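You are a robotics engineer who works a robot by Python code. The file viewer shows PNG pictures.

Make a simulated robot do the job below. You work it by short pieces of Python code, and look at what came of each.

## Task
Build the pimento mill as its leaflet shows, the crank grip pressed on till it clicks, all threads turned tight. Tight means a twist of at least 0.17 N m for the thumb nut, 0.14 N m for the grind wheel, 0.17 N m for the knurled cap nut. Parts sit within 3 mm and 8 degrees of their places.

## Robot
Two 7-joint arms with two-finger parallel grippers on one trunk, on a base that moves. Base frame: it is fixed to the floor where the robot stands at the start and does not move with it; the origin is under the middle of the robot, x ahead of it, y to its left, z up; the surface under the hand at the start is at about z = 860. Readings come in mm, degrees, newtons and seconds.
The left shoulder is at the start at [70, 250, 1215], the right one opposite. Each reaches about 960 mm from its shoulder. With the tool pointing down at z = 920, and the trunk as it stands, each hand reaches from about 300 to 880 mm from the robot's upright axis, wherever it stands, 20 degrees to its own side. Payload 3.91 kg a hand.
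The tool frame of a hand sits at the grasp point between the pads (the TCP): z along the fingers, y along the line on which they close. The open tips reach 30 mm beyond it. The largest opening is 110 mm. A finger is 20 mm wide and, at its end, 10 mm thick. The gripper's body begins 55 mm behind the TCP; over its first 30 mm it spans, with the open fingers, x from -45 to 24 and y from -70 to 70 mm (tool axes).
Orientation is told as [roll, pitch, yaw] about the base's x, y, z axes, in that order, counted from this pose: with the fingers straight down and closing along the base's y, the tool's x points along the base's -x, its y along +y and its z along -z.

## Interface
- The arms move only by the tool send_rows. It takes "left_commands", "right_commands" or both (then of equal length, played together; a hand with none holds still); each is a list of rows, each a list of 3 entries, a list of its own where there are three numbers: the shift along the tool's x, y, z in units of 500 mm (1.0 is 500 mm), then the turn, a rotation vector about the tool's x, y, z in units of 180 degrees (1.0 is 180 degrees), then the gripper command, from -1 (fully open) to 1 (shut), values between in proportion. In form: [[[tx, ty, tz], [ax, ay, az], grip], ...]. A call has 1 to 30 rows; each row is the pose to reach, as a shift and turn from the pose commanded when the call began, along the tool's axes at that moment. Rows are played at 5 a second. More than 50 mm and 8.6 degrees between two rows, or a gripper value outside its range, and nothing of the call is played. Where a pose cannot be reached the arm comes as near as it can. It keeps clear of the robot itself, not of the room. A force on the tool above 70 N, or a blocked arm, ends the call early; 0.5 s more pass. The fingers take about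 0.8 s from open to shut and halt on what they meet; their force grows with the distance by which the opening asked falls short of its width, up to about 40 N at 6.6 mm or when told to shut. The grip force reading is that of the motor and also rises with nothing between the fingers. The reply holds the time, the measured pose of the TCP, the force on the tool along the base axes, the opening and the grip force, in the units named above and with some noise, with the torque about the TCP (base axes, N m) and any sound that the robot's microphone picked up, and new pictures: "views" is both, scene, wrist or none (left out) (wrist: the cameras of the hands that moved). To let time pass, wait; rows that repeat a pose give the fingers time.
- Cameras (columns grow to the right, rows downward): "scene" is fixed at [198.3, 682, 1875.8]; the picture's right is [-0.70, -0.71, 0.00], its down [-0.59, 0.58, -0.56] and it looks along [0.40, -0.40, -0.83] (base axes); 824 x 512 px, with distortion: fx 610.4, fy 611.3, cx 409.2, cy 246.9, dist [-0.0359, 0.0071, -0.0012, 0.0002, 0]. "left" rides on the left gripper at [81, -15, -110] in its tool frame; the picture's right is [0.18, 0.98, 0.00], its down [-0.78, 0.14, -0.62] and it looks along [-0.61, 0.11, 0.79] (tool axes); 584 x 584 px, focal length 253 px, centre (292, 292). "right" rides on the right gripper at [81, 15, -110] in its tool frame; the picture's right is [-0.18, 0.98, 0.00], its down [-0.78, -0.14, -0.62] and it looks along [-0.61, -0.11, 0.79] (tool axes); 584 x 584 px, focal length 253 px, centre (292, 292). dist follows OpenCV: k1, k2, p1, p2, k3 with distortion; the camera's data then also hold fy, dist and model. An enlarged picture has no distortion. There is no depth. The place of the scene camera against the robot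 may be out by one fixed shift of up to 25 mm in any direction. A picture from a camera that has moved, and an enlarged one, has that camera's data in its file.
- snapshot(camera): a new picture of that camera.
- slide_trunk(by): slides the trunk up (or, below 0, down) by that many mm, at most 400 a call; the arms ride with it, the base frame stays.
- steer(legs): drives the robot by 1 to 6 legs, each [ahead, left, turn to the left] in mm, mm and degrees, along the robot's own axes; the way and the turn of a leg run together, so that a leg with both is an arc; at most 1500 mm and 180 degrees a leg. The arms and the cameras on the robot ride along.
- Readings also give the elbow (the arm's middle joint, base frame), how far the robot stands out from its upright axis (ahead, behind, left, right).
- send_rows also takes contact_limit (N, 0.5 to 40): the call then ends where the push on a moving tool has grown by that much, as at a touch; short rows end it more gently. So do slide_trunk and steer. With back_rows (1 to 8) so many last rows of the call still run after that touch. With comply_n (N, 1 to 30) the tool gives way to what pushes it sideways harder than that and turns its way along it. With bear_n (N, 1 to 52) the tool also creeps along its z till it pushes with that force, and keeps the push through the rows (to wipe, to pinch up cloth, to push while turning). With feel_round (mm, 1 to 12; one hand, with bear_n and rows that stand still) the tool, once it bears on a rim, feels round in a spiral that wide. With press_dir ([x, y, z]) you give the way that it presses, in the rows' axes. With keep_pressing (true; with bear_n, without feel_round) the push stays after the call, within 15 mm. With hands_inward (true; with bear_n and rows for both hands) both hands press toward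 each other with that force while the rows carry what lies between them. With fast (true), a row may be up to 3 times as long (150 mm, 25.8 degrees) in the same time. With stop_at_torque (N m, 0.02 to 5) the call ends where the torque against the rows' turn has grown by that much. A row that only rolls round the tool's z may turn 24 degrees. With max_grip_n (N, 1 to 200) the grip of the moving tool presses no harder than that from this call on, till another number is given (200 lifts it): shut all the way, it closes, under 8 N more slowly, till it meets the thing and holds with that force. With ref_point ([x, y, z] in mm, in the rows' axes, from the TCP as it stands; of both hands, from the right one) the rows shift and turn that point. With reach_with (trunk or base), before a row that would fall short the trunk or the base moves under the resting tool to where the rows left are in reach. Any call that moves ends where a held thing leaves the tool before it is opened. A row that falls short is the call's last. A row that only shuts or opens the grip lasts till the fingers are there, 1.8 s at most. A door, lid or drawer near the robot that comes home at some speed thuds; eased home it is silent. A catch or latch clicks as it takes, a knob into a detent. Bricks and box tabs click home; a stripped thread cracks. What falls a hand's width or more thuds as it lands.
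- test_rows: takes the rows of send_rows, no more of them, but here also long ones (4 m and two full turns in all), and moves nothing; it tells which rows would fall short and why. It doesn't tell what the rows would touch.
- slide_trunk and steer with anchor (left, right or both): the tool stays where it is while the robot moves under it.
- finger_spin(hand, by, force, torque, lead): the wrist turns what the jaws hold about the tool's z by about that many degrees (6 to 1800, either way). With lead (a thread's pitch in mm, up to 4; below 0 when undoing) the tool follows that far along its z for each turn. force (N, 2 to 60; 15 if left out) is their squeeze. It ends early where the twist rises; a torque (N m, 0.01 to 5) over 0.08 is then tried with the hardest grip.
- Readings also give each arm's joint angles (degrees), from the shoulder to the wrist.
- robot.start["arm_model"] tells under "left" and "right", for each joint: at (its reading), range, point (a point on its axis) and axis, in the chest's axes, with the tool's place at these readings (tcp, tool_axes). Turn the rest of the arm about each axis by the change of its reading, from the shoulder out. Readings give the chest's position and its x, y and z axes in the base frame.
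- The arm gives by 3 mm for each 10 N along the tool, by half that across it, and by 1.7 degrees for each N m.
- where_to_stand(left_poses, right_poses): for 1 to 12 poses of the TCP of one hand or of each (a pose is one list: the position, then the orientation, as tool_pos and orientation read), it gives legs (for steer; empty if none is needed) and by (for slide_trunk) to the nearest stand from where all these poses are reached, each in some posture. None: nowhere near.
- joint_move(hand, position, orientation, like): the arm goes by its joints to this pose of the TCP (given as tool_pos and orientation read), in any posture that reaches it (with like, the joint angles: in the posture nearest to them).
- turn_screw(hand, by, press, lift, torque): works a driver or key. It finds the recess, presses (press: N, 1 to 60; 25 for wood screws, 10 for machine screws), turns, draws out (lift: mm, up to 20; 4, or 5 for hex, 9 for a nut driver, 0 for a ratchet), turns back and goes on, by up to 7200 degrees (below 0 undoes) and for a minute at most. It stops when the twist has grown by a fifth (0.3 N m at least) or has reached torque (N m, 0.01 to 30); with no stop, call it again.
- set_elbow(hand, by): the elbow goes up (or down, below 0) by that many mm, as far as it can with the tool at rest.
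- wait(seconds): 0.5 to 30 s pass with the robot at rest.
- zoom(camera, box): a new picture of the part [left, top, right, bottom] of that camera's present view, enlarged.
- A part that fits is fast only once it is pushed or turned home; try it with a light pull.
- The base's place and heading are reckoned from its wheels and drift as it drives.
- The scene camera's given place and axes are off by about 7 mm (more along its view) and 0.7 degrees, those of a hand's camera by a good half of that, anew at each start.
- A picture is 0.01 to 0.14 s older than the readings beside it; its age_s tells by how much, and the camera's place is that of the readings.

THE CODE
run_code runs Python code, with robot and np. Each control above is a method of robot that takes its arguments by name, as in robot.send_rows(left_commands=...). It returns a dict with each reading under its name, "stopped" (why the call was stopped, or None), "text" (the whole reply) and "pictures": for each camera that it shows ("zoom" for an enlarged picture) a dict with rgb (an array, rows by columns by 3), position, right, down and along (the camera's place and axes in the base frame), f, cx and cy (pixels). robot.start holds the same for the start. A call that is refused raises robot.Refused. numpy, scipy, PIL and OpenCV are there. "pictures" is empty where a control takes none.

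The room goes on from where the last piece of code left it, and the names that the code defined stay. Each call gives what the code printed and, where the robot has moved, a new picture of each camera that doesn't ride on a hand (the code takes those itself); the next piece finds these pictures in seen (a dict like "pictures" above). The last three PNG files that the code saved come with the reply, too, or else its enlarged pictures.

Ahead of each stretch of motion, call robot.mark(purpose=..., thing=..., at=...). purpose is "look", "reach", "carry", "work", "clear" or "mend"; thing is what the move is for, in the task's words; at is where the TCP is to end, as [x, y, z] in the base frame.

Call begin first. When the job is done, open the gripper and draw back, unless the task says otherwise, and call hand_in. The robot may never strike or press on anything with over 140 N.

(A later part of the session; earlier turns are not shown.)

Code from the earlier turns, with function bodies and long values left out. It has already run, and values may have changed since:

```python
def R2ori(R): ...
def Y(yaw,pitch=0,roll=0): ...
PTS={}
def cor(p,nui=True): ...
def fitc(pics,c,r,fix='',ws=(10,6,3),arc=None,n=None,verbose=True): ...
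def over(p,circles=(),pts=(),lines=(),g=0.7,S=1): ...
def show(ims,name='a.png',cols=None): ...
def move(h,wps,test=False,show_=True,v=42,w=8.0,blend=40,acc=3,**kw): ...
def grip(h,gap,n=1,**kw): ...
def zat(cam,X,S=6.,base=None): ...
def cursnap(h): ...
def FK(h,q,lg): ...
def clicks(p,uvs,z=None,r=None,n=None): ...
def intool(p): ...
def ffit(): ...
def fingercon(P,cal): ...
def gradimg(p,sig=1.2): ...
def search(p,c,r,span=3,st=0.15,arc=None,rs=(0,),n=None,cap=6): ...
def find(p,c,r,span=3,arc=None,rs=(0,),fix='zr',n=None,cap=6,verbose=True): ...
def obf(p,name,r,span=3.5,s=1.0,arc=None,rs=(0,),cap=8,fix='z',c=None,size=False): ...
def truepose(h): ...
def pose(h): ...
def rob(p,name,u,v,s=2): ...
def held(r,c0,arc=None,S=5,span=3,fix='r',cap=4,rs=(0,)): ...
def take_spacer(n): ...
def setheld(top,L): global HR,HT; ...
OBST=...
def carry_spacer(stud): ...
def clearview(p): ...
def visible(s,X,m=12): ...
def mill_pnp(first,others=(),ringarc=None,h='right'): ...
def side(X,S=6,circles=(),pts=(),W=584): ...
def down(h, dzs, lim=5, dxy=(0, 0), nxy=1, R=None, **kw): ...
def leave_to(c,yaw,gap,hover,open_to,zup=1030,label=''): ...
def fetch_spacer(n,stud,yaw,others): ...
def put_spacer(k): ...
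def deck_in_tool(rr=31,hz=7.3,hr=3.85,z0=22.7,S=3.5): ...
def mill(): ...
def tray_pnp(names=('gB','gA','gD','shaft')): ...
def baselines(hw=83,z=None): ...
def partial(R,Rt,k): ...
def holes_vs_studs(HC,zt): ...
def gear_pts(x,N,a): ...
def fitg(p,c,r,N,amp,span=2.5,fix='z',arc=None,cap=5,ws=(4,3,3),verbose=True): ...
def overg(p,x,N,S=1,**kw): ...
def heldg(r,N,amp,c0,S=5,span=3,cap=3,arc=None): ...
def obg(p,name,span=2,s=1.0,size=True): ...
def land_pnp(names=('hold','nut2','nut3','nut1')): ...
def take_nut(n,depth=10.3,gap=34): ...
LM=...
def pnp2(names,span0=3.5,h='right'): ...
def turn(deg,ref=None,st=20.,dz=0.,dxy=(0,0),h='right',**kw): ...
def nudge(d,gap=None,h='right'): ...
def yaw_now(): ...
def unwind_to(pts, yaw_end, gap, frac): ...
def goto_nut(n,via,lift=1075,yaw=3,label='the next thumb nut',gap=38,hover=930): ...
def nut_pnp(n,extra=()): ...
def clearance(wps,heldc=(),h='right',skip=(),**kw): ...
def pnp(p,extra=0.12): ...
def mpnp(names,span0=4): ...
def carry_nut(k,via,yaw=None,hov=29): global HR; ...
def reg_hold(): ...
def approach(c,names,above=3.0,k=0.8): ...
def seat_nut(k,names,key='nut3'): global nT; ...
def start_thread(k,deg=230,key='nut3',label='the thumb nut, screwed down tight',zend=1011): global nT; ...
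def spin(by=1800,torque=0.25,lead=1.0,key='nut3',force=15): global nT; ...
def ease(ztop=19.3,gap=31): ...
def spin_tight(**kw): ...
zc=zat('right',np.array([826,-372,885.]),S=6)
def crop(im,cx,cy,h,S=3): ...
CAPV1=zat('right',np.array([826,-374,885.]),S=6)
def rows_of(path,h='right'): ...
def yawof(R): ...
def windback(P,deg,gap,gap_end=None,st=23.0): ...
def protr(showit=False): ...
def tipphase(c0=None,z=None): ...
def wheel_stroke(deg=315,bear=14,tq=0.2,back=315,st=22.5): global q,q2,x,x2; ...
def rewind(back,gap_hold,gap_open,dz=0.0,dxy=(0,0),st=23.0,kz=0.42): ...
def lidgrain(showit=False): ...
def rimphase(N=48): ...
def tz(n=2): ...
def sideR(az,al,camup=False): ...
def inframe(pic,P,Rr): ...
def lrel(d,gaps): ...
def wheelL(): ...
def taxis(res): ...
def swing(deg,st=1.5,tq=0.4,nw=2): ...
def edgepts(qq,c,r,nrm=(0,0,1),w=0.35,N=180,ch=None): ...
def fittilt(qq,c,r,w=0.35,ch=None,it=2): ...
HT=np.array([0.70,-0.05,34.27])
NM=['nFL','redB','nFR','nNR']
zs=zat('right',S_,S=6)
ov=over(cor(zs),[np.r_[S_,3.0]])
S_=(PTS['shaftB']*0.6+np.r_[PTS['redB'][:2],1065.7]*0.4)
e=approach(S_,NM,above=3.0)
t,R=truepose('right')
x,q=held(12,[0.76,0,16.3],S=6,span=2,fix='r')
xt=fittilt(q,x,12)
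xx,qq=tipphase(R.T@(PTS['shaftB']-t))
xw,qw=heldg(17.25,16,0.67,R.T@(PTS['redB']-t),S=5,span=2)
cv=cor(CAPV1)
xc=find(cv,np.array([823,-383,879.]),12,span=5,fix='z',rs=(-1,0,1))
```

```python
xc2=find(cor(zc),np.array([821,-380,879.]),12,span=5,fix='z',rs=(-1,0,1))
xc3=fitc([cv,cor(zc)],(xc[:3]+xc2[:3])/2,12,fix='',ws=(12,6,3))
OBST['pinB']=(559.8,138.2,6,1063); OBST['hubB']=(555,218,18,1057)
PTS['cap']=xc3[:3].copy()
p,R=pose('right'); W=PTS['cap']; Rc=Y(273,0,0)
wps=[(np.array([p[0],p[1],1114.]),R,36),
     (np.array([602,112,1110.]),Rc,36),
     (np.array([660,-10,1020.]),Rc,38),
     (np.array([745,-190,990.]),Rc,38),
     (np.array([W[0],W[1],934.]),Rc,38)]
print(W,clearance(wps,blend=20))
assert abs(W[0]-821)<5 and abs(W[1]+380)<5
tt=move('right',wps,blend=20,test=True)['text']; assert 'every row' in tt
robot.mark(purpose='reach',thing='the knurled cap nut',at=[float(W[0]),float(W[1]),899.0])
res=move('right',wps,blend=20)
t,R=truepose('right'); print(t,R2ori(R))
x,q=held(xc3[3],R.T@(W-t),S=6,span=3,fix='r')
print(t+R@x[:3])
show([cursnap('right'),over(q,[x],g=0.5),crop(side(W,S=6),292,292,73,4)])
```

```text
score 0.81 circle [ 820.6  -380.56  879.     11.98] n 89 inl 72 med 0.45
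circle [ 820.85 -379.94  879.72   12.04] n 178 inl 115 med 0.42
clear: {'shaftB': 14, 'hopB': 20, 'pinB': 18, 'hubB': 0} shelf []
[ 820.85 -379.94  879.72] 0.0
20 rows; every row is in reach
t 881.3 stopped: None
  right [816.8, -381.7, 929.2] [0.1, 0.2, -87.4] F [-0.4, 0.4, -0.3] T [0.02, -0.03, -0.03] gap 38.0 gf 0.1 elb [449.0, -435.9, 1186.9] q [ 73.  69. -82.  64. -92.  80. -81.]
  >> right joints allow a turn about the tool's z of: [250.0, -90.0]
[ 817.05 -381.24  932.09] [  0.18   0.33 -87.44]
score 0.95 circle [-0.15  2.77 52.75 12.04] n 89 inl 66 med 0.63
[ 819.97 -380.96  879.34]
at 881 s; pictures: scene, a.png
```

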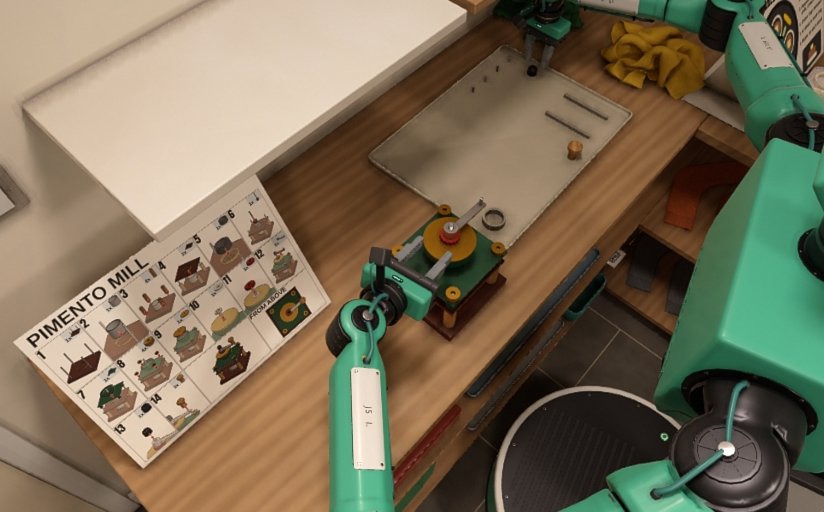

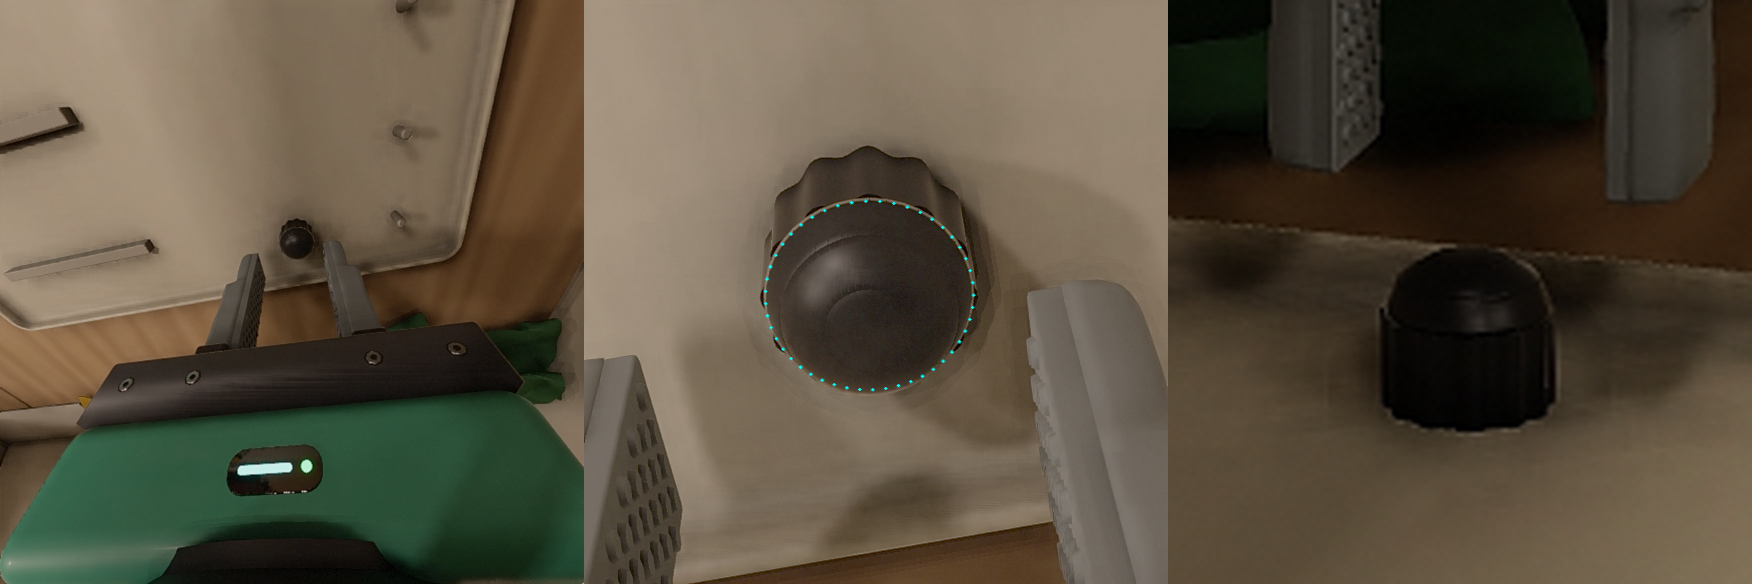

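```python
zf=932.09-866.5
A=over(q,[[x[0],x[1],zf,12.5],[x[0],x[1],zf-15,12.5]],g=0.5)
p,R=pose('right')
d=R@np.array([x[0],x[1],zf-33.5])
res=move('right',[(p+d,Y(277,0,0),34)],v=14,acc=6,blend=0,contact_limit=6)
t,R=truepose('right'); print(t)
x,q=held(12.0,[0,0,19.5],S=6,span=3,fix='r')
show([A,over(q,[x],g=0.5),crop(side(W,S=6),292,292,73,4)])
```

```text
t 883.3 stopped: None
  right [822.9, -381.2, 897.3] [0.0, 0.3, -82.7] F [0.0, 0.3, 0.3] T [-0.01, -0.01, -0.01] gap 35.0 gf 0.0 elb [461.0, -428.5, 1172.0] q [ 70.  67. -82.  61. -91.  77. -87.]
  >> right joints allow a turn about the tool's z of: [250.0, -80.0]
[ 822.23 -381.11  899.1 ]
score 0.88 circle [ 0.78 -1.59 19.34 12.  ] n 89 inl 68 med 0.69
at 883 s; pictures: scene, a.png
```

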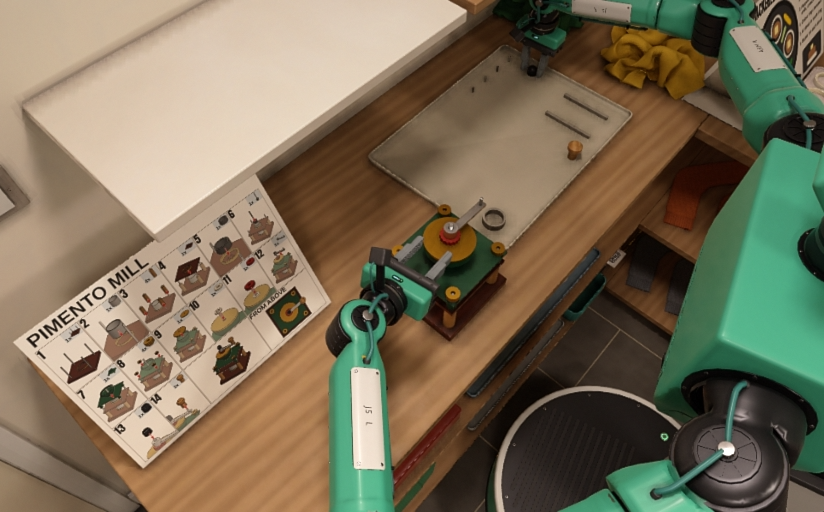

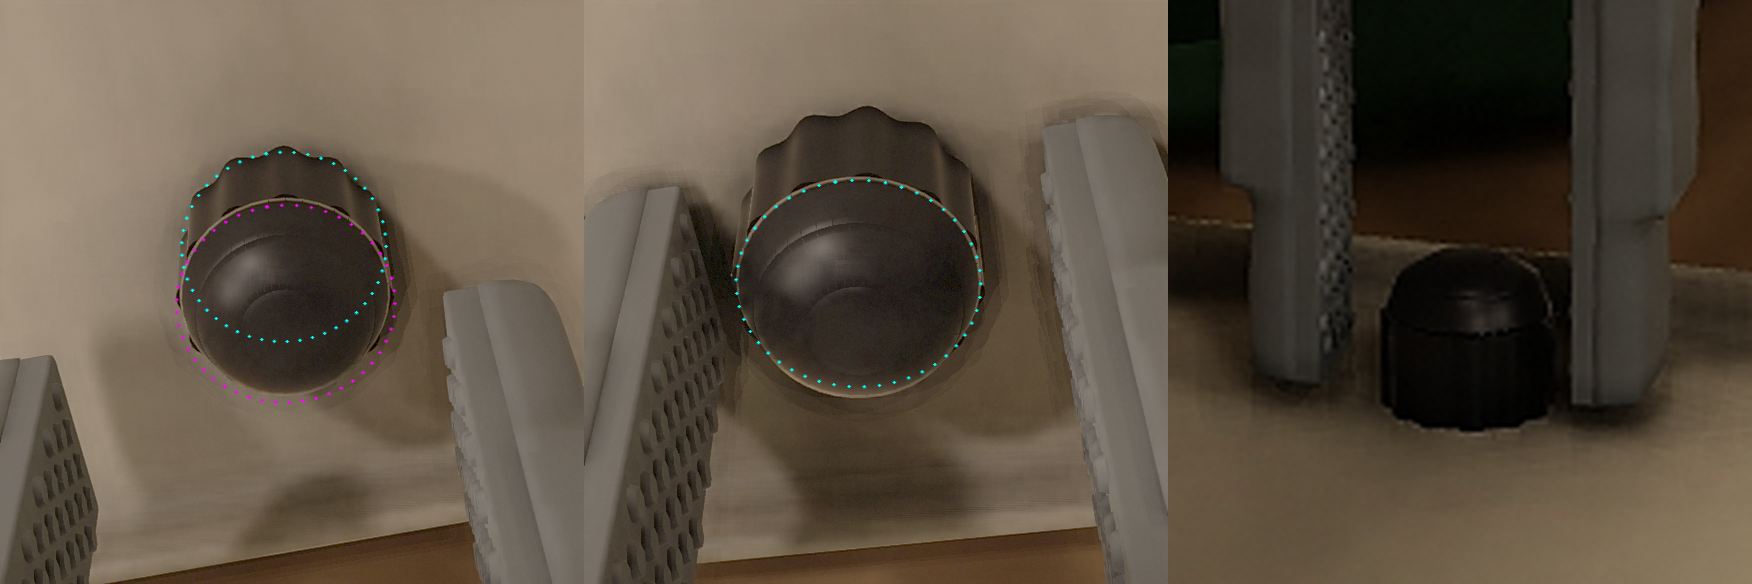

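```python
res=nudge([0.9,-1.3,0.0],gap=31)
res=grip('right',16)
x,q=held(12.0,[0.2,0,19.3],S=6,span=2,fix='r')
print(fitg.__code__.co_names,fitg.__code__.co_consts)
def capfit(qq,c0,zb=None):
    # bottom flutes on the camera's side
    try:
        return fitg(qq,np.array([c0[0],c0[1],zb]),12.0,12,0.5,span=2,fix='z',arc=(-50,70))
    except Exception as e: print('ERR',e)
xb=capfit(q,[0.5,0],32.8)
show([over(q,[x],g=0.5),overg(q,xb,12,g=0.5)])
```

```text
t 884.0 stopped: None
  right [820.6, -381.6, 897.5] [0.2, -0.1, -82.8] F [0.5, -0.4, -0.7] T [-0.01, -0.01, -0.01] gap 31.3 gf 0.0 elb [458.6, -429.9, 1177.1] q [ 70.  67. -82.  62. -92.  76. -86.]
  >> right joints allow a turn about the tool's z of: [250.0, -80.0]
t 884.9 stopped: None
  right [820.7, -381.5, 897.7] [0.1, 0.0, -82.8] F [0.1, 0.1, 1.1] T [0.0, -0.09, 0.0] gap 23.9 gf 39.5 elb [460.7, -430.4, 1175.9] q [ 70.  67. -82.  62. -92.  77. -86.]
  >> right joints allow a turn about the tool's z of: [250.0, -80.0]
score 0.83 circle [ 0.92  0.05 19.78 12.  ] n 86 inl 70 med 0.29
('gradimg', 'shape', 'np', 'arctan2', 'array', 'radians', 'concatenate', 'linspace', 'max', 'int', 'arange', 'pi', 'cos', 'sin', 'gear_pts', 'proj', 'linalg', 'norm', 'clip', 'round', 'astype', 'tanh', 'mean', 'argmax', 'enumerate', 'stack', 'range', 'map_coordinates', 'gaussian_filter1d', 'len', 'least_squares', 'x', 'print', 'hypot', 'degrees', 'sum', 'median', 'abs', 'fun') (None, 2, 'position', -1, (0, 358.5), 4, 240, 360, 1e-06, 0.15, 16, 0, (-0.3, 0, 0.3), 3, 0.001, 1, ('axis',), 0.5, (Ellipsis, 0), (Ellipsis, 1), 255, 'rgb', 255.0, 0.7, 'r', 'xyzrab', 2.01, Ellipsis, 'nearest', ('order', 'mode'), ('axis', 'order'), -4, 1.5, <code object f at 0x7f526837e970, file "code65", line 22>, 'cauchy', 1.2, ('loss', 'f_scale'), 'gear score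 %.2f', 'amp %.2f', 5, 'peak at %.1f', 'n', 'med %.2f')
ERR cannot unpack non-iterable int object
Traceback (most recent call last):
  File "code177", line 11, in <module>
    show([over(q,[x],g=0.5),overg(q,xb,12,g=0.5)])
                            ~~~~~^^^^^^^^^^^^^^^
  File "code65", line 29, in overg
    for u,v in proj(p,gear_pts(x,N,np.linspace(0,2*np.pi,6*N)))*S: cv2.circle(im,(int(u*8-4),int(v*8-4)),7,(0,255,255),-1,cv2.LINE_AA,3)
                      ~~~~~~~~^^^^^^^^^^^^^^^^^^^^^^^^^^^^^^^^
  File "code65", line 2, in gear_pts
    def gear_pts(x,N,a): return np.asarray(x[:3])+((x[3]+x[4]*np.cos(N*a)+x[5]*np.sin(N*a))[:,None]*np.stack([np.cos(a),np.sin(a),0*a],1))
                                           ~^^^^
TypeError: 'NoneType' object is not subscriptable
at 885 s; pictures: scene, 1333_zoom.png
```

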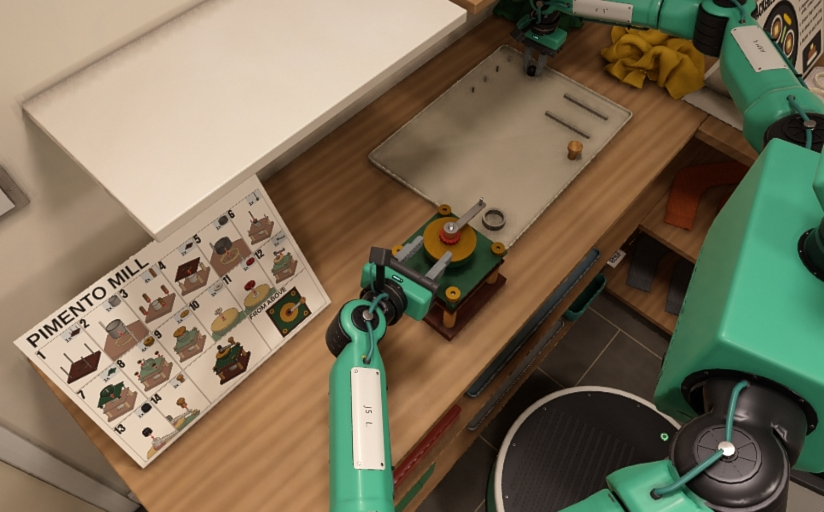

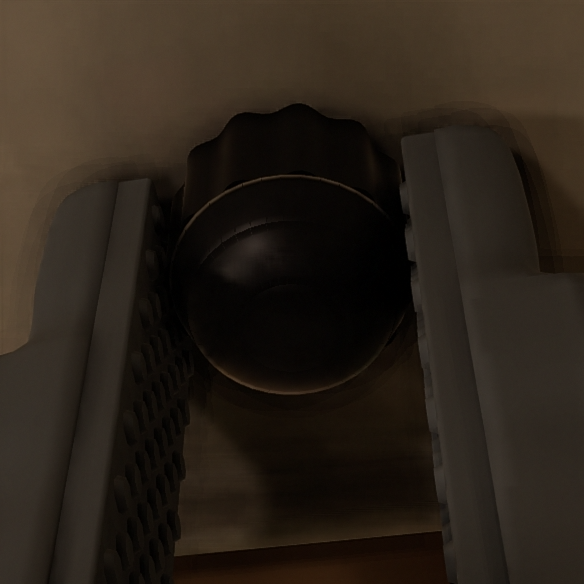

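```python
def capfit(qq,c0,zb,fix='z',r=12.0):
    return fitg(qq,np.array([c0[0],c0[1],zb]),r,12,0.5,span=2,fix=fix,arc=[(-62,62)])
xb=capfit(q,[0.8,0],33.0)
xb2=capfit(q,[0.8,0],33.0,fix='r')
show([overg(q,xb,12,g=0.5),overg(q,xb2,12,g=0.5)])
```

```text
gear score 0.94 [ 1.42  0.09 33.   11.86] amp 0.48 peak at 14.5 n 82 med 0.03
gear score 0.94 [ 0.46 -0.08 34.7  12.  ] amp 0.48 peak at 14.5 n 82 med 0.03
at 885 s; pictures: a.png
```

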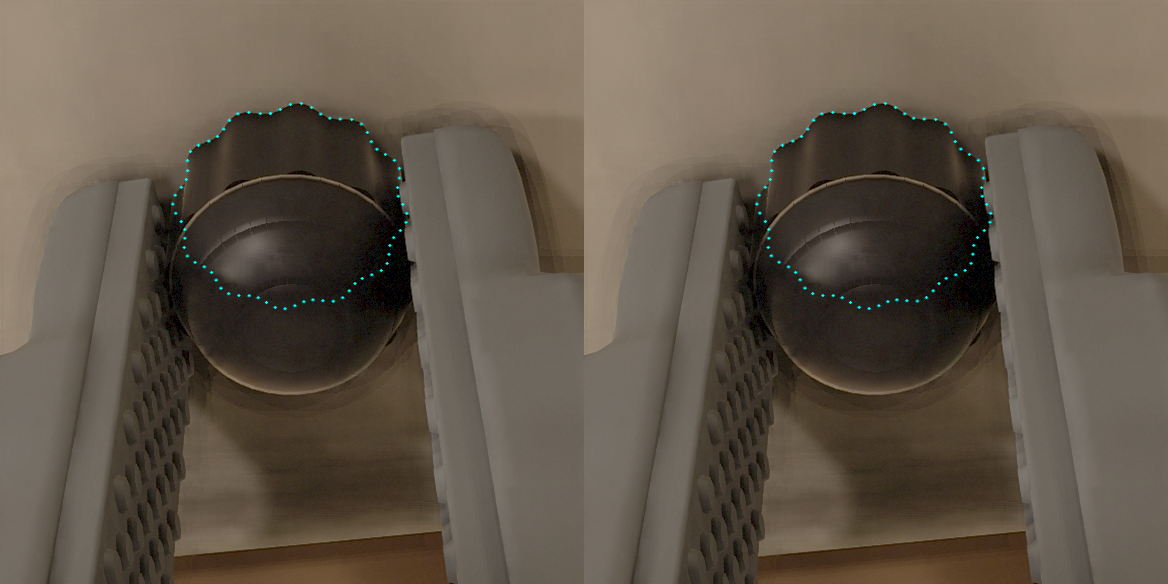

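```python
HT=np.array([0.9,0.0,33.9])
p,R=pose('right'); S_=PTS['shaftB']
Re=Y(433,0,0)
end=np.array([S_[0],S_[1],S_[2]+22])-Re@HT
wps=[(p+[0,0,45],R,16),
     (np.array([740,-180,998.]),Y(305,0,0),16),
     (np.array([656,-10,1022.]),Y(350,0,0),16),
     (np.array([608,95,1116.]),Y(395,0,0),16),
     (end,Re,16)]
print(clearance(wps,blend=35))
tt=move('right',wps,blend=35,v=42,test=True)['text']; assert 'every row' in tt
robot.mark(purpose='carry',thing='the knurled cap nut, onto the top of the shaft',at=[float(S_[0]),float(S_[1]),1096.0])
res=move('right',wps,blend=35,v=42)
NM=['nFR','nNR','redB']
r=mpnp(NM)
t,R=truepose('right'); print(t,R2ori(R),'tip',t+R@HT)
zq=zat('right',t+R@np.array([0,0,30.]),S=6); q=intool(zq)
xb=capfit(q,[0.9,0],33.9)
show(r+[overg(q,xb,12,g=0.6),zat('left',S_+[0,0,8],S=5),cursnap('right')],cols=3)
```

```text
clear: {'shaftB': 25, 'pinB': 25, 'hubB': 33} shelf []
24.683456569953933
25 rows; every row is in reach
t 891.1 stopped: None
  right [555.5, 221.1, 1118.2] [-0.1, 0.1, 72.7] F [0.1, -0.8, 0.2] T [0.0, -0.01, 0.02] gap 23.9 gf 39.7 elb [596.2, -143.2, 1241.2] q [  90.   21.  -79.  104.  -87.  101. -152.]
  >> right joints allow a turn about the tool's z of: [330.0, -10.0]
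gear score 1.00 [619.6  159.28 992.4   12.14] amp 0.31 peak at -5.7 n 239 med 0.04
pnp shift [0.25 0.53 0.05] [ 0.   -0.    0.06] res mm [0. 0.]
gear score 1.00 [496.32 153.05 992.4   12.14] amp 0.30 peak at -1.8 n 239 med 0.03
pnp shift [0.02 0.5  0.51] [ 0.   -0.    0.06] res mm [-0.02  0.02  0.01 -0.01]
gear score 0.57 [ 555.13  218.17 1038.7    17.25] amp 0.64 peak at 3.4 n 187 med 0.51
pnp shift [0.15 0.49 0.58] [0.01 0.02 0.03] res mm [ 0.06  0.03  0.04 -0.05 -0.1   0.04]
[ 557.06  221.42 1120.53] [-0.08  0.13 72.76] tip [ 556.82  220.48 1086.63]
gear score 1.00 [ 0.93  0.   33.9  11.94] amp 0.47 peak at 14.5 n 82 med 0.02
at 891 s; pictures: scene, a.png
```

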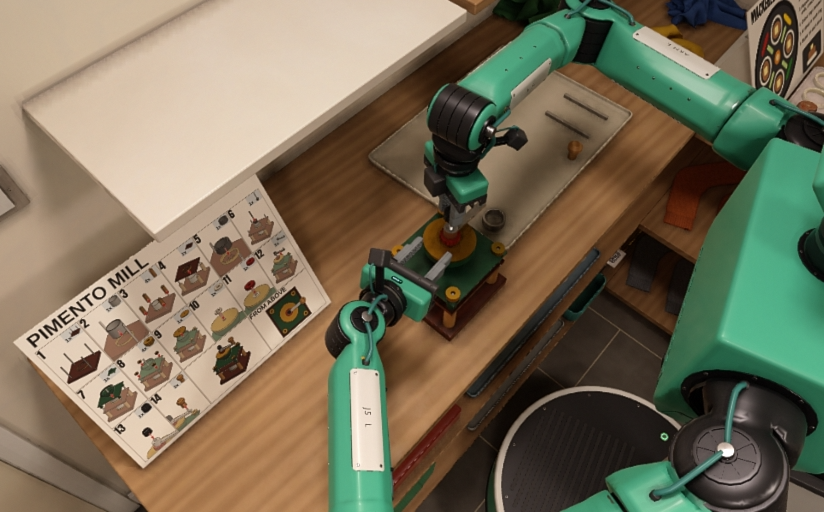

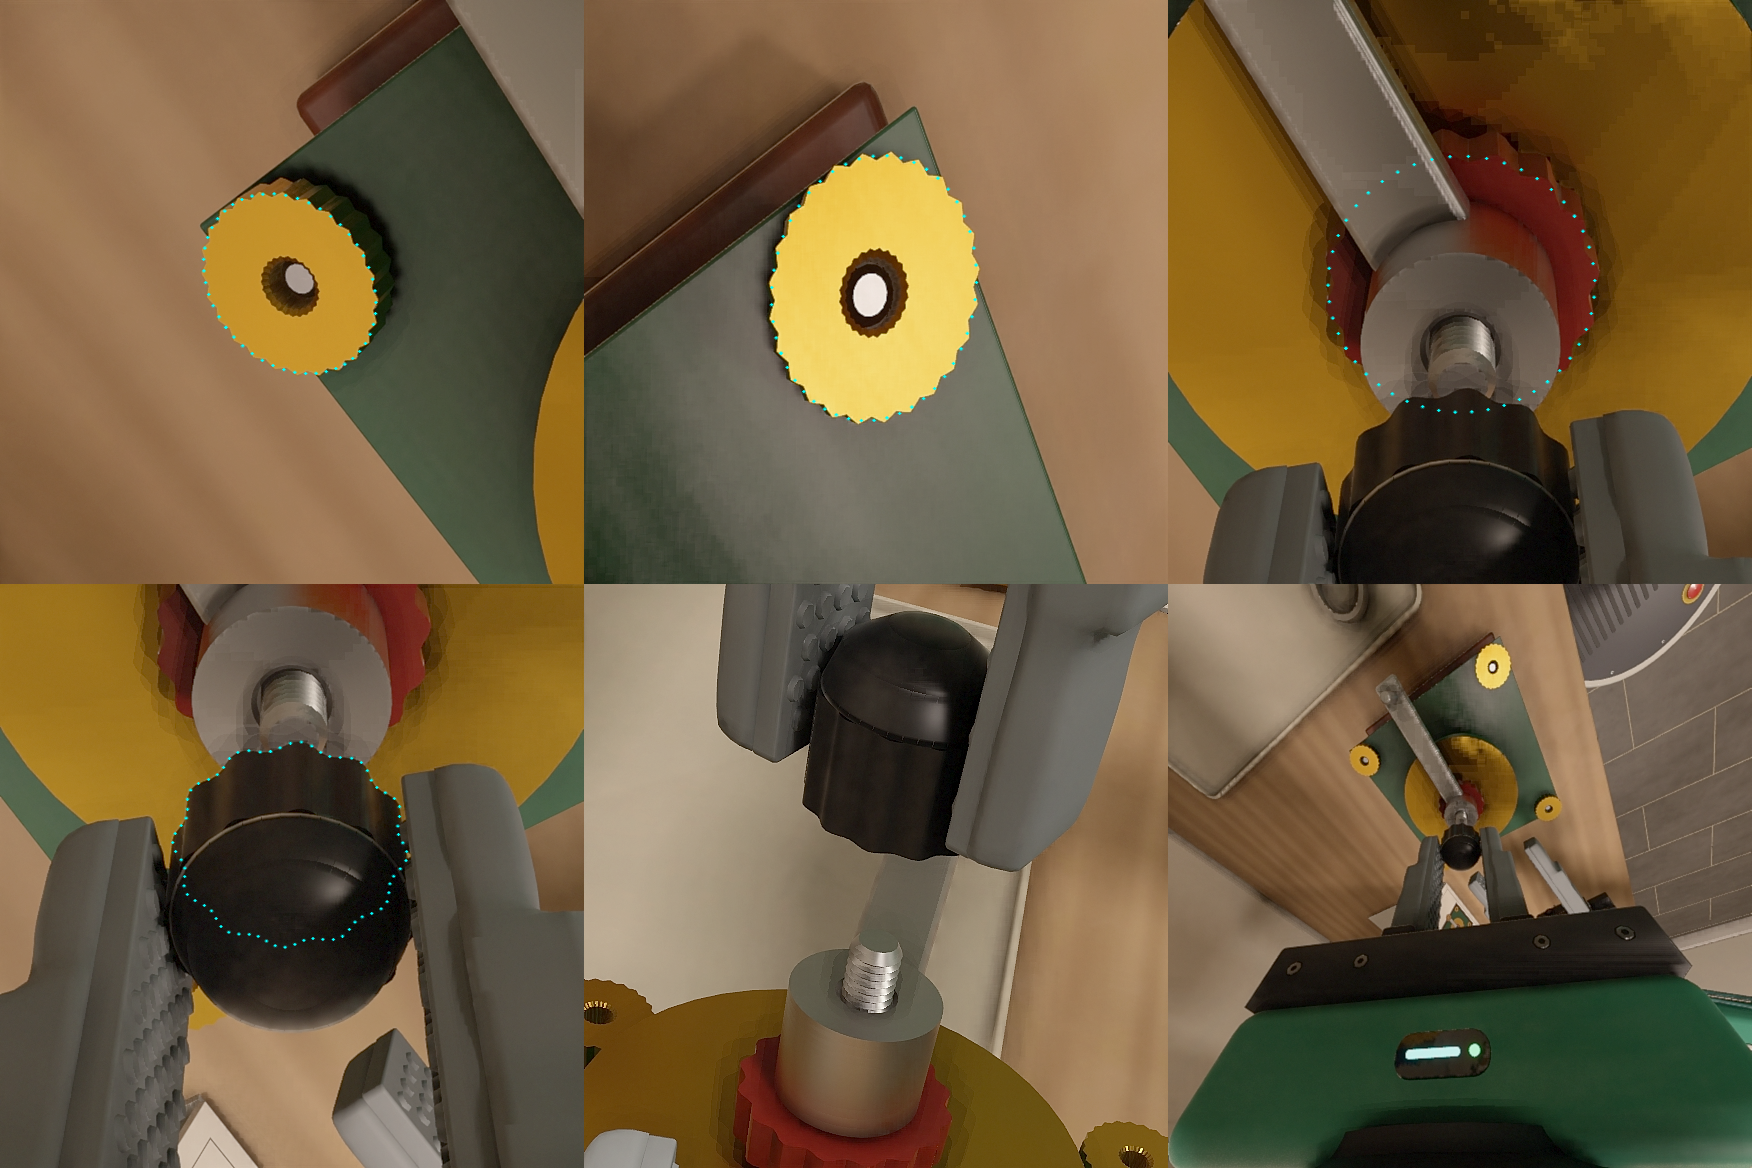

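```python
NM=['nFR','nNR','nNL']
e=approach(S_,NM,above=3.0)
t,R=truepose('right'); print(t,R2ori(R),'tip',t+R@HT,e)
zq=zat('right',S_,S=6)
show([zat('left',S_,S=6),over(cor(zq),[np.r_[t+R@HT,12],np.r_[PTS['hubB'],12]])])
```

```text
t 892.1 stopped: None
  right [555.4, 217.5, 1100.5] [-0.1, 0.1, 72.7] F [0.2, -0.1, -0.3] T [0.0, 0.02, 0.02] gap 23.9 gf 39.8 elb [597.8, -147.2, 1232.0] q [  89.   22.  -80.  105.  -89.  100. -152.]
  >> right joints allow a turn about the tool's z of: [320.0, -10.0]
gear score 0.99 [620.46 158.93 992.4   12.16] amp 0.30 peak at -5.9 n 239 med 0.03
pnp shift [-0.52  0.8  -0.07] [0.   0.   0.11] res mm [0.01 0.  ]
gear score 1.00 [496.17 153.29 992.4   12.14] amp 0.30 peak at -1.9 n 239 med 0.04
pnp shift [-0.62  0.59  0.18] [0.   0.   0.22] res mm [ 0.    0.01  0.   -0.01]
gear score 0.99 [489.2  276.69 992.4   12.12] amp 0.29 peak at -1.1 n 239 med 0.02
pnp shift [-0.61  0.55  0.41] [0.02 0.01 0.22] res mm [ 0.03 -0.05 -0.07 -0.    0.07  0.06]
to go [-0.93  0.76 -3.7 ] [-0.15  0.11 72.8 ]
[ 556.29  218.3  1103.3 ] [-0.15  0.11 72.8 ] tip [ 556.09  217.36 1069.4 ] [-0.93  0.76 -3.7 ]
at 892 s; pictures: scene, a.png
```

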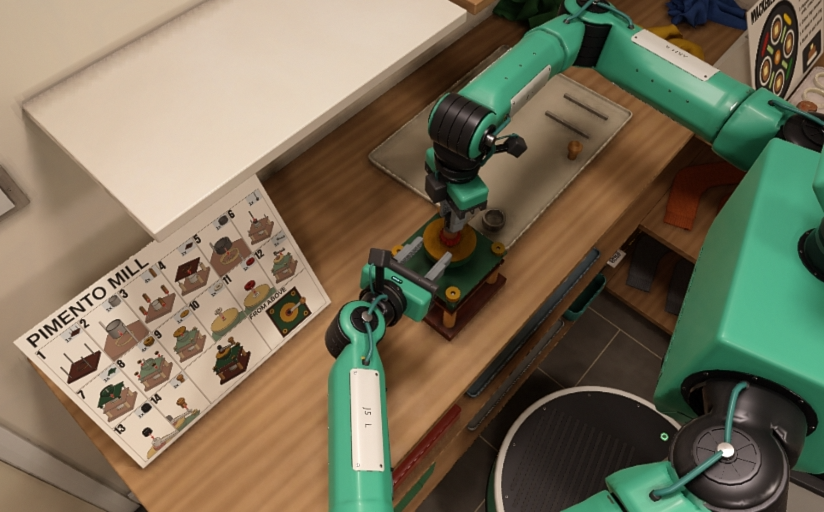

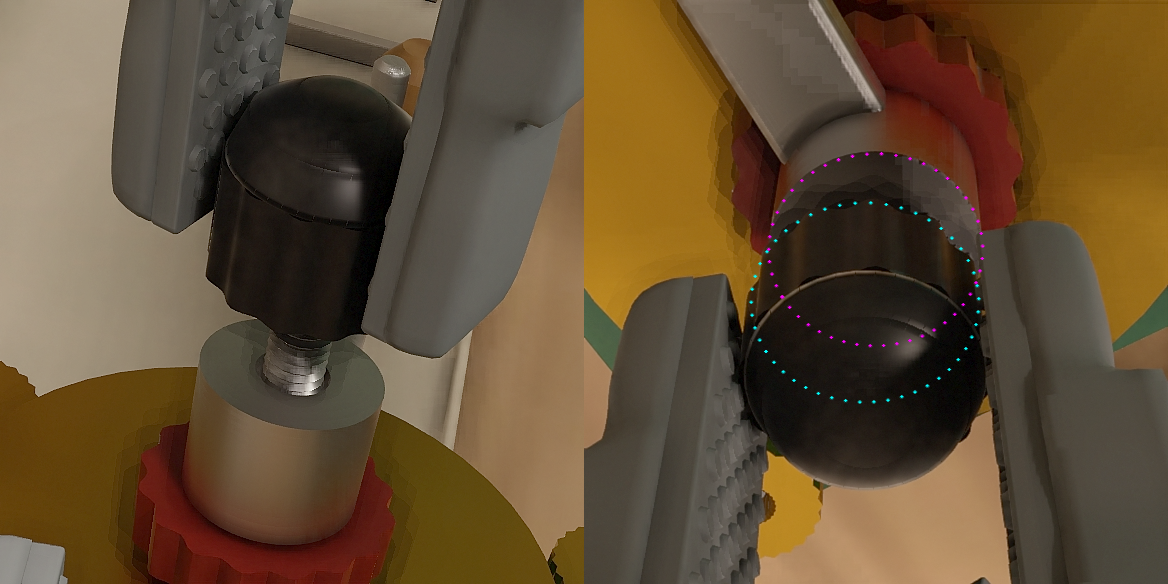

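```python
res=down('right',[(2,1.0),(12,0.9)],lim=4,dxy=(-0.8,0.65),nxy=1)
mpnp(NM)
t,R=truepose('right'); print(t,R2ori(R),'tip',t+R@HT)
zq=zat('right',t+R@np.array([0,0,30.]),S=6); q=intool(zq)
xb=capfit(q,[0.9,0],33.9)
CZ0=zat('left',np.array([555,218,1060.]),S=6)
show([CZ0,overg(q,xb,12,g=0.6)])
```

```text
t 895.2 stopped: stopped in row 13 (right hand): the force on the tool changed by as much as was asked; the commanded pose now lies on the row's line, as far along as the tool got
  right [555.0, 218.2, 1092.9] [0.0, 0.1, 72.7] F [0.0, -0.1, -0.4] T [0.05, 0.07, 0.02] gap 23.9 gf 40.2 elb [594.9, -146.8, 1228.7] q [  88.   22.  -81.  105.  -89.   99. -152.]
  >> right joints allow a turn about the tool's z of: [320.0, -10.0]
  >> stopped in row 13 (right hand): the force on the tool changed by as much as was asked; the commanded pose now lies on the row's line, as far along as the tool got
gear score 0.99 [619.72 159.49 992.4   12.2 ] amp 0.31 peak at -5.8 n 239 med 0.01
pnp shift [0.14 0.36 0.03] [ 0.   -0.    0.05] res mm [0. 0.]
gear score 1.00 [495.75 153.07 992.4   12.18] amp 0.30 peak at -1.8 n 239 med 0.03
pnp shift [ 0.37  0.35 -0.4 ] [0.   0.   0.07] res mm [ 0.01 -0.01 -0.01  0.  ]
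gear score 0.98 [489.18 276.76 992.4   12.13] amp 0.29 peak at -1.1 n 239 med 0.02
pnp shift [ 0.38  0.32 -0.23] [0.01 0.01 0.07] res mm [ 0.03 -0.05 -0.06  0.01  0.05  0.04]
[ 555.09  219.61 1095.12] [-0.1   0.05 72.81] tip [ 554.87  218.71 1061.22]
gear score 0.77 [ 0.86 -0.02 33.9  12.05] amp 0.48 peak at 14.6 n 82 med 0.42
at 895 s; pictures: scene, a.png
```

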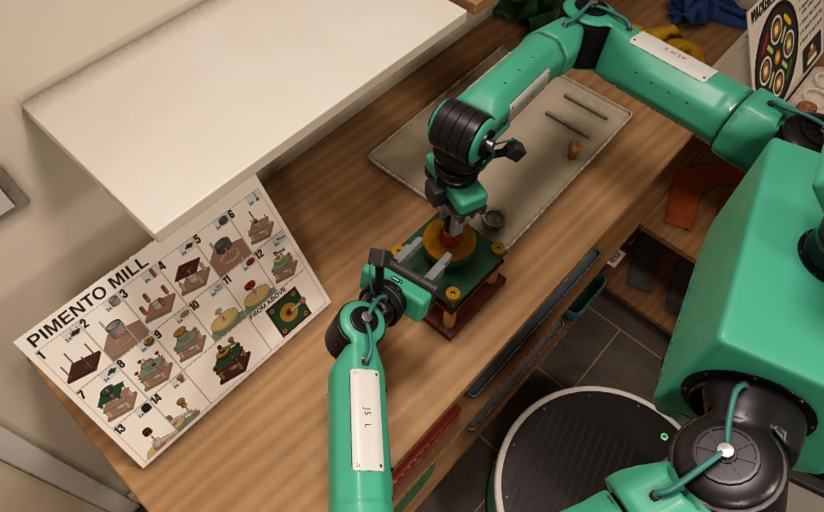

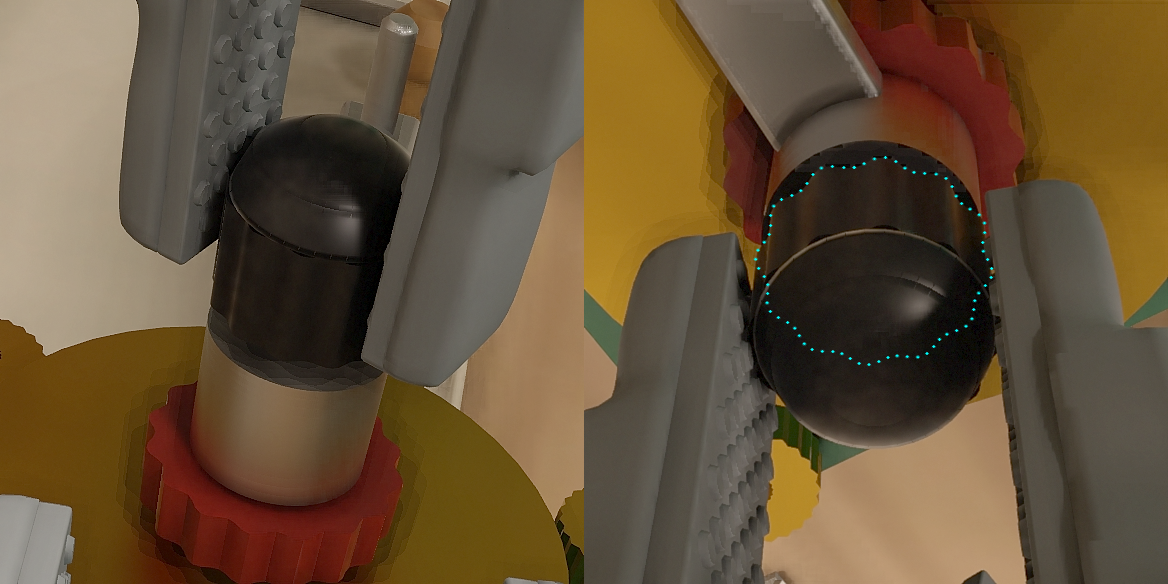

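```python
def wheelW():
    z=zat('left',np.array([555,218,1048.]),S=6); qz=cor(z)
    xw=fitg(qz,PTS['redB'],17.25,16,0.67,span=4,fix='z',arc=[(-95,95)])
    return xw,qz
def capnow():
    t,R=truepose('right')
    zq=zat('right',t+R@np.array([0,0,26.]),S=6); qq=intool(zq)
    xr=find(qq,np.array([0.9,0,19.8]),12.0,span=3,fix='r',arc=[(-75,75)])
    return xr,qq
def visn():
    y=yawof(pose('right')[1])+180
    d={'nFL':48,'nNL':138,'nNR':228,'nFR':318}
    return [k for k in sorted(d,key=lambda k:abs((d[k]-y+180)%360-180)) if k!='nNL'][:2]
xw,qz=wheelW(); xr,qq=capnow()
robot.mark(purpose='work',thing='the knurled cap nut, screwed down tight',at=[555.0,218.0,1090.0])
res=turn(315,ref=[0.9,0.0,27.0],bear_n=14,stop_at_torque=0.15,st=21)
mpnp(visn()); t,R=truepose('right')
xw,qz=wheelW(); xr,qq=capnow(); print('cap ring',t+R@xr[:3],'tcp',t)
show([overg(qz,xw,16),over(qq,[xr],g=0.6)])
```

```text
gear score 0.65 [ 552.35  221.5  1038.7    17.12] amp 0.65 peak at 3.0 n 125 med 0.46
score 0.94 circle [ 0.32 -0.21 20.56 12.  ] n 37 inl 34 med 0.35
t 898.8 stopped: None
  right [554.9, 218.2, 1091.2] [0.1, 0.0, 118.2] F [-0.5, -1.1, 13.3] T [-0.06, 0.05, 0.03] gap 23.9 gf 40.1 elb [593.9, -145.8, 1218.0] q [ 87.  22. -79. 105. -90. 100. 162.]
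  >> right joints allow a turn about the tool's z of: [10.0, -330.0]
gear score 0.99 [618.6  159.43 992.4   12.21] amp 0.30 peak at -6.2 n 239 med 0.02
pnp shift [1.22 0.49 0.09] [ 0.   -0.01 -0.  ] res mm [-0.01  0.  ]
gear score 0.99 [495.64 154.22 992.4   12.17] amp 0.30 peak at -2.3 n 239 med 0.04
pnp shift [ 1.47  0.16 -0.42] [ 0.   -0.01  0.54] res mm [ 0.    0.02 -0.01 -0.02]
gear score 0.63 [ 552.25  221.33 1038.7    17.13] amp 0.66 peak at 0.9 n 126 med 0.43
score 0.93 circle [ 0.34 -0.19 20.48 12.  ] n 37 inl 34 med 0.37
cap ring [ 554.7   219.09 1073.42] tcp [ 554.36  219.35 1093.89]
at 899 s; pictures: scene, a.png
```

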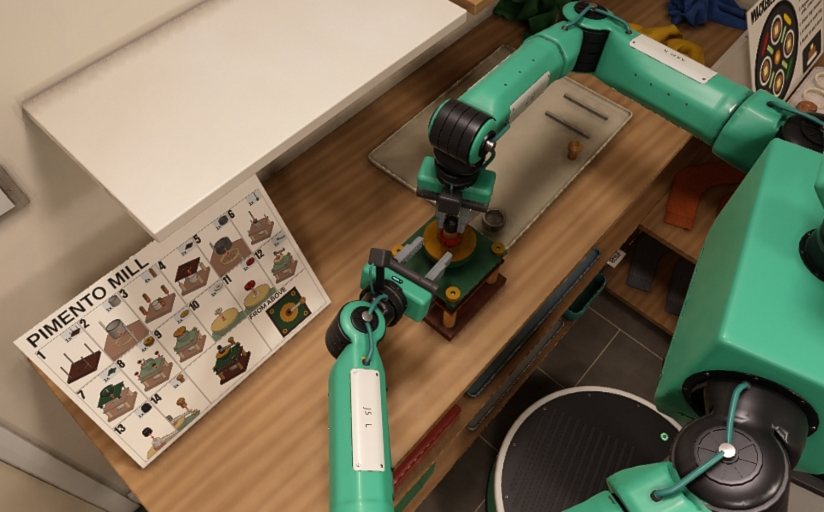

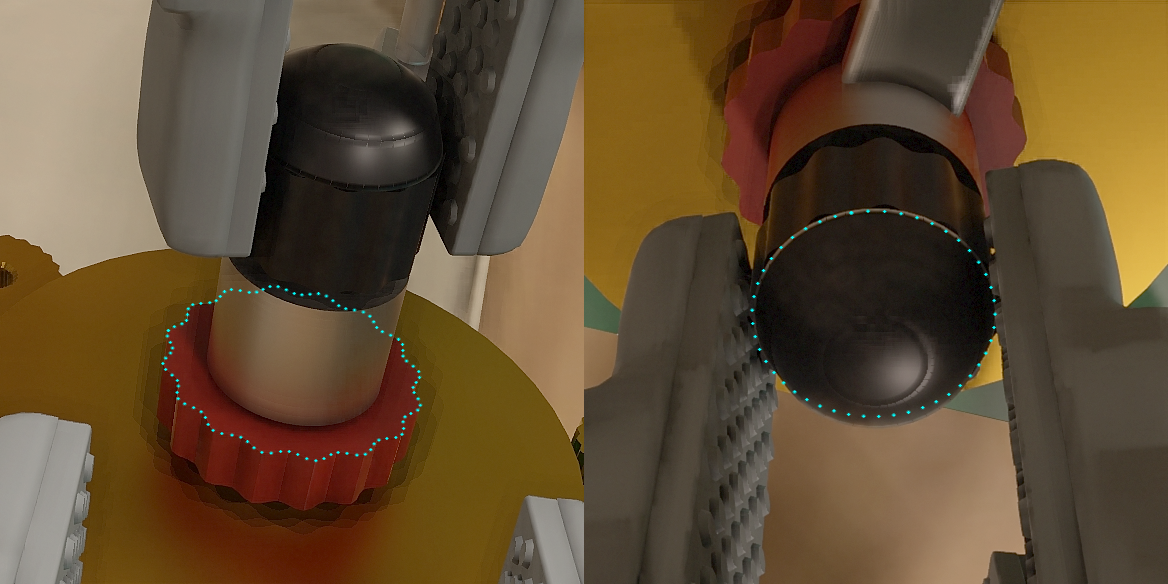

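```python
def cap_stroke(deg=315,bear=14,tq=0.15,st=21,back=315):
    global xw,qz,xr,qq
    t,R=truepose('right'); 
    dd=np.array([554.7,218.4])-t[:2]
    rewind(back,16,33,dxy=np.clip(0.5*dd,-0.8,0.8))
    xr,qq=capnow()
    if np.hypot(xr[0],xr[1])>2.0 or abs(xr[2]-20.5)>1.3:
        nudge([0.6*xr[0],0.6*xr[1],xr[2]-20.5],gap=29)
    grip('right',16)
    xr,qq=capnow()
    res=turn(deg,ref=[xr[0]+0.55,0,27.0],bear_n=bear,stop_at_torque=tq,st=st)
    mpnp(visn()); t,R=truepose('right')
    xw,qz=wheelW(); xr,qq=capnow(); print('cap ring',t+R@xr[:3],'tcp',t)
    return res,[overg(qz,xw,16),over(qq,[xr],g=0.6)]
res,ims=cap_stroke()
if res['stopped'] is None:
    res,im2=cap_stroke(); ims+=im2
show(ims,cols=2)
```

```text
t 902.7 stopped: None
  right [553.1, 217.0, 1090.3] [0.3, 0.2, 73.1] F [-0.3, 0.1, 0.5] T [-0.02, 0.03, 0.0] gap 32.8 gf 0.0 elb [595.8, -146.1, 1220.1] q [  87.   22.  -79.  105.  -90.  100. -153.]
  >> right joints allow a turn about the tool's z of: [320.0, -10.0]
score 0.96 circle [-1.23 -0.89 20.74 12.  ] n 37 inl 34 med 0.37
t 903.5 stopped: None
  right [553.0, 217.1, 1090.5] [0.3, 0.3, 73.1] F [0.7, 0.0, 0.5] T [0.07, -0.09, 0.0] gap 23.5 gf 39.0 elb [593.8, -145.5, 1218.1] q [  87.   22.  -79.  105.  -90.  100. -153.]
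  >> right joints allow a turn about the tool's z of: [320.0, -10.0]
score 0.93 circle [-0.79 -0.16 20.24 12.  ] n 37 inl 32 med 0.33
t 907.2 stopped: None
  right [554.3, 217.7, 1089.1] [0.0, 0.1, 118.0] F [0.5, -1.5, 15.3] T [-0.11, 0.0, 0.02] gap 23.0 gf 39.7 elb [595.0, -141.3, 1200.0] q [ 84.  21. -76. 105. -92. 103. 162.]
  >> right joints allow a turn about the tool's z of: [10.0, -330.0]
gear score 0.98 [619.69 158.67 992.4   12.19] amp 0.31 peak at -5.9 n 239 med 0.03
pnp shift [0.18 1.2  0.05] [ 0.01 -0.    0.05] res mm [-0.  0.]
gear score 0.99 [495.8  153.53 992.4   12.16] amp 0.31 peak at -2.0 n 239 med 0.02
pnp shift [ 0.31  1.08 -0.27] [ 0.   -0.    0.28] res mm [ 0.    0.01 -0.01 -0.01]
gear score 0.64 [ 552.3   221.4  1038.7    16.96] amp 0.65 peak at -0.7 n 125 med 0.46
score 0.93 circle [-0.75 -0.22 19.93 12.  ] n 37 inl 33 med 0.28
cap ring [ 554.48  219.15 1072.16] tcp [ 554.64  218.44 1092.09]
t 911.3 stopped: None
  right [553.3, 218.2, 1088.8] [0.4, 0.1, 73.0] F [0.1, -0.4, -0.3] T [-0.02, 0.01, -0.01] gap 33.2 gf 0.1 elb [598.1, -146.0, 1224.9] q [  87.   22.  -80.  105.  -90.   99. -153.]
  >> right joints allow a turn about the tool's z of: [320.0, -10.0]
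score 0.97 circle [ 0.61 -0.47 19.27 12.  ] n 37 inl 35 med 0.07
t 912.0 stopped: None
  right [553.1, 218.5, 1088.9] [0.4, 0.1, 73.0] F [-0.5, 0.1, 0.2] T [-0.01, 0.04, -0.02] gap 23.9 gf 39.9 elb [594.6, -148.5, 1221.7] q [  87.   22.  -80.  105.  -90.   99. -153.]
  >> right joints allow a turn about the tool's z of: [320.0, -10.0]
score 0.95 circle [-0.06  0.03 19.61 12.  ] n 37 inl 35 med 0.09
t 915.9 stopped: None
  right [552.2, 217.8, 1088.1] [-0.2, 0.1, 117.9] F [1.7, 0.2, 14.7] T [-0.1, -0.08, 0.01] gap 23.9 gf 39.8 elb [594.3, -146.6, 1206.9] q [ 85.  21. -78. 106. -92. 101. 162.]
  >> right joints allow a turn about the tool's z of: [10.0, -330.0]
gear score 0.99 [619.02 159.28 992.4   12.14] amp 0.30 peak at -5.9 n 239 med 0.03
pnp shift [0.82 0.63 0.08] [ 0.   -0.    0.01] res mm [-0.01  0.  ]
gear score 1.00 [496.38 153.67 992.4   12.09] amp 0.30 peak at -2.0 n 239 med 0.08
pnp shift [0.78 0.37 0.65] [ 0.   -0.    0.29] res mm [-0.02  0.01  0.02 -0.  ]
gear score 0.61 [ 552.49  221.48 1038.7    16.97] amp 0.64 peak at -2.8 n 125 med 0.46
score 0.94 circle [-0.06 -0.05 19.49 12.  ] n 37 inl 36 med 0.07
cap ring [ 554.17  218.88 1071.09] tcp [ 554.05  218.79 1090.58]
at 916 s; pictures: scene, a.png
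```

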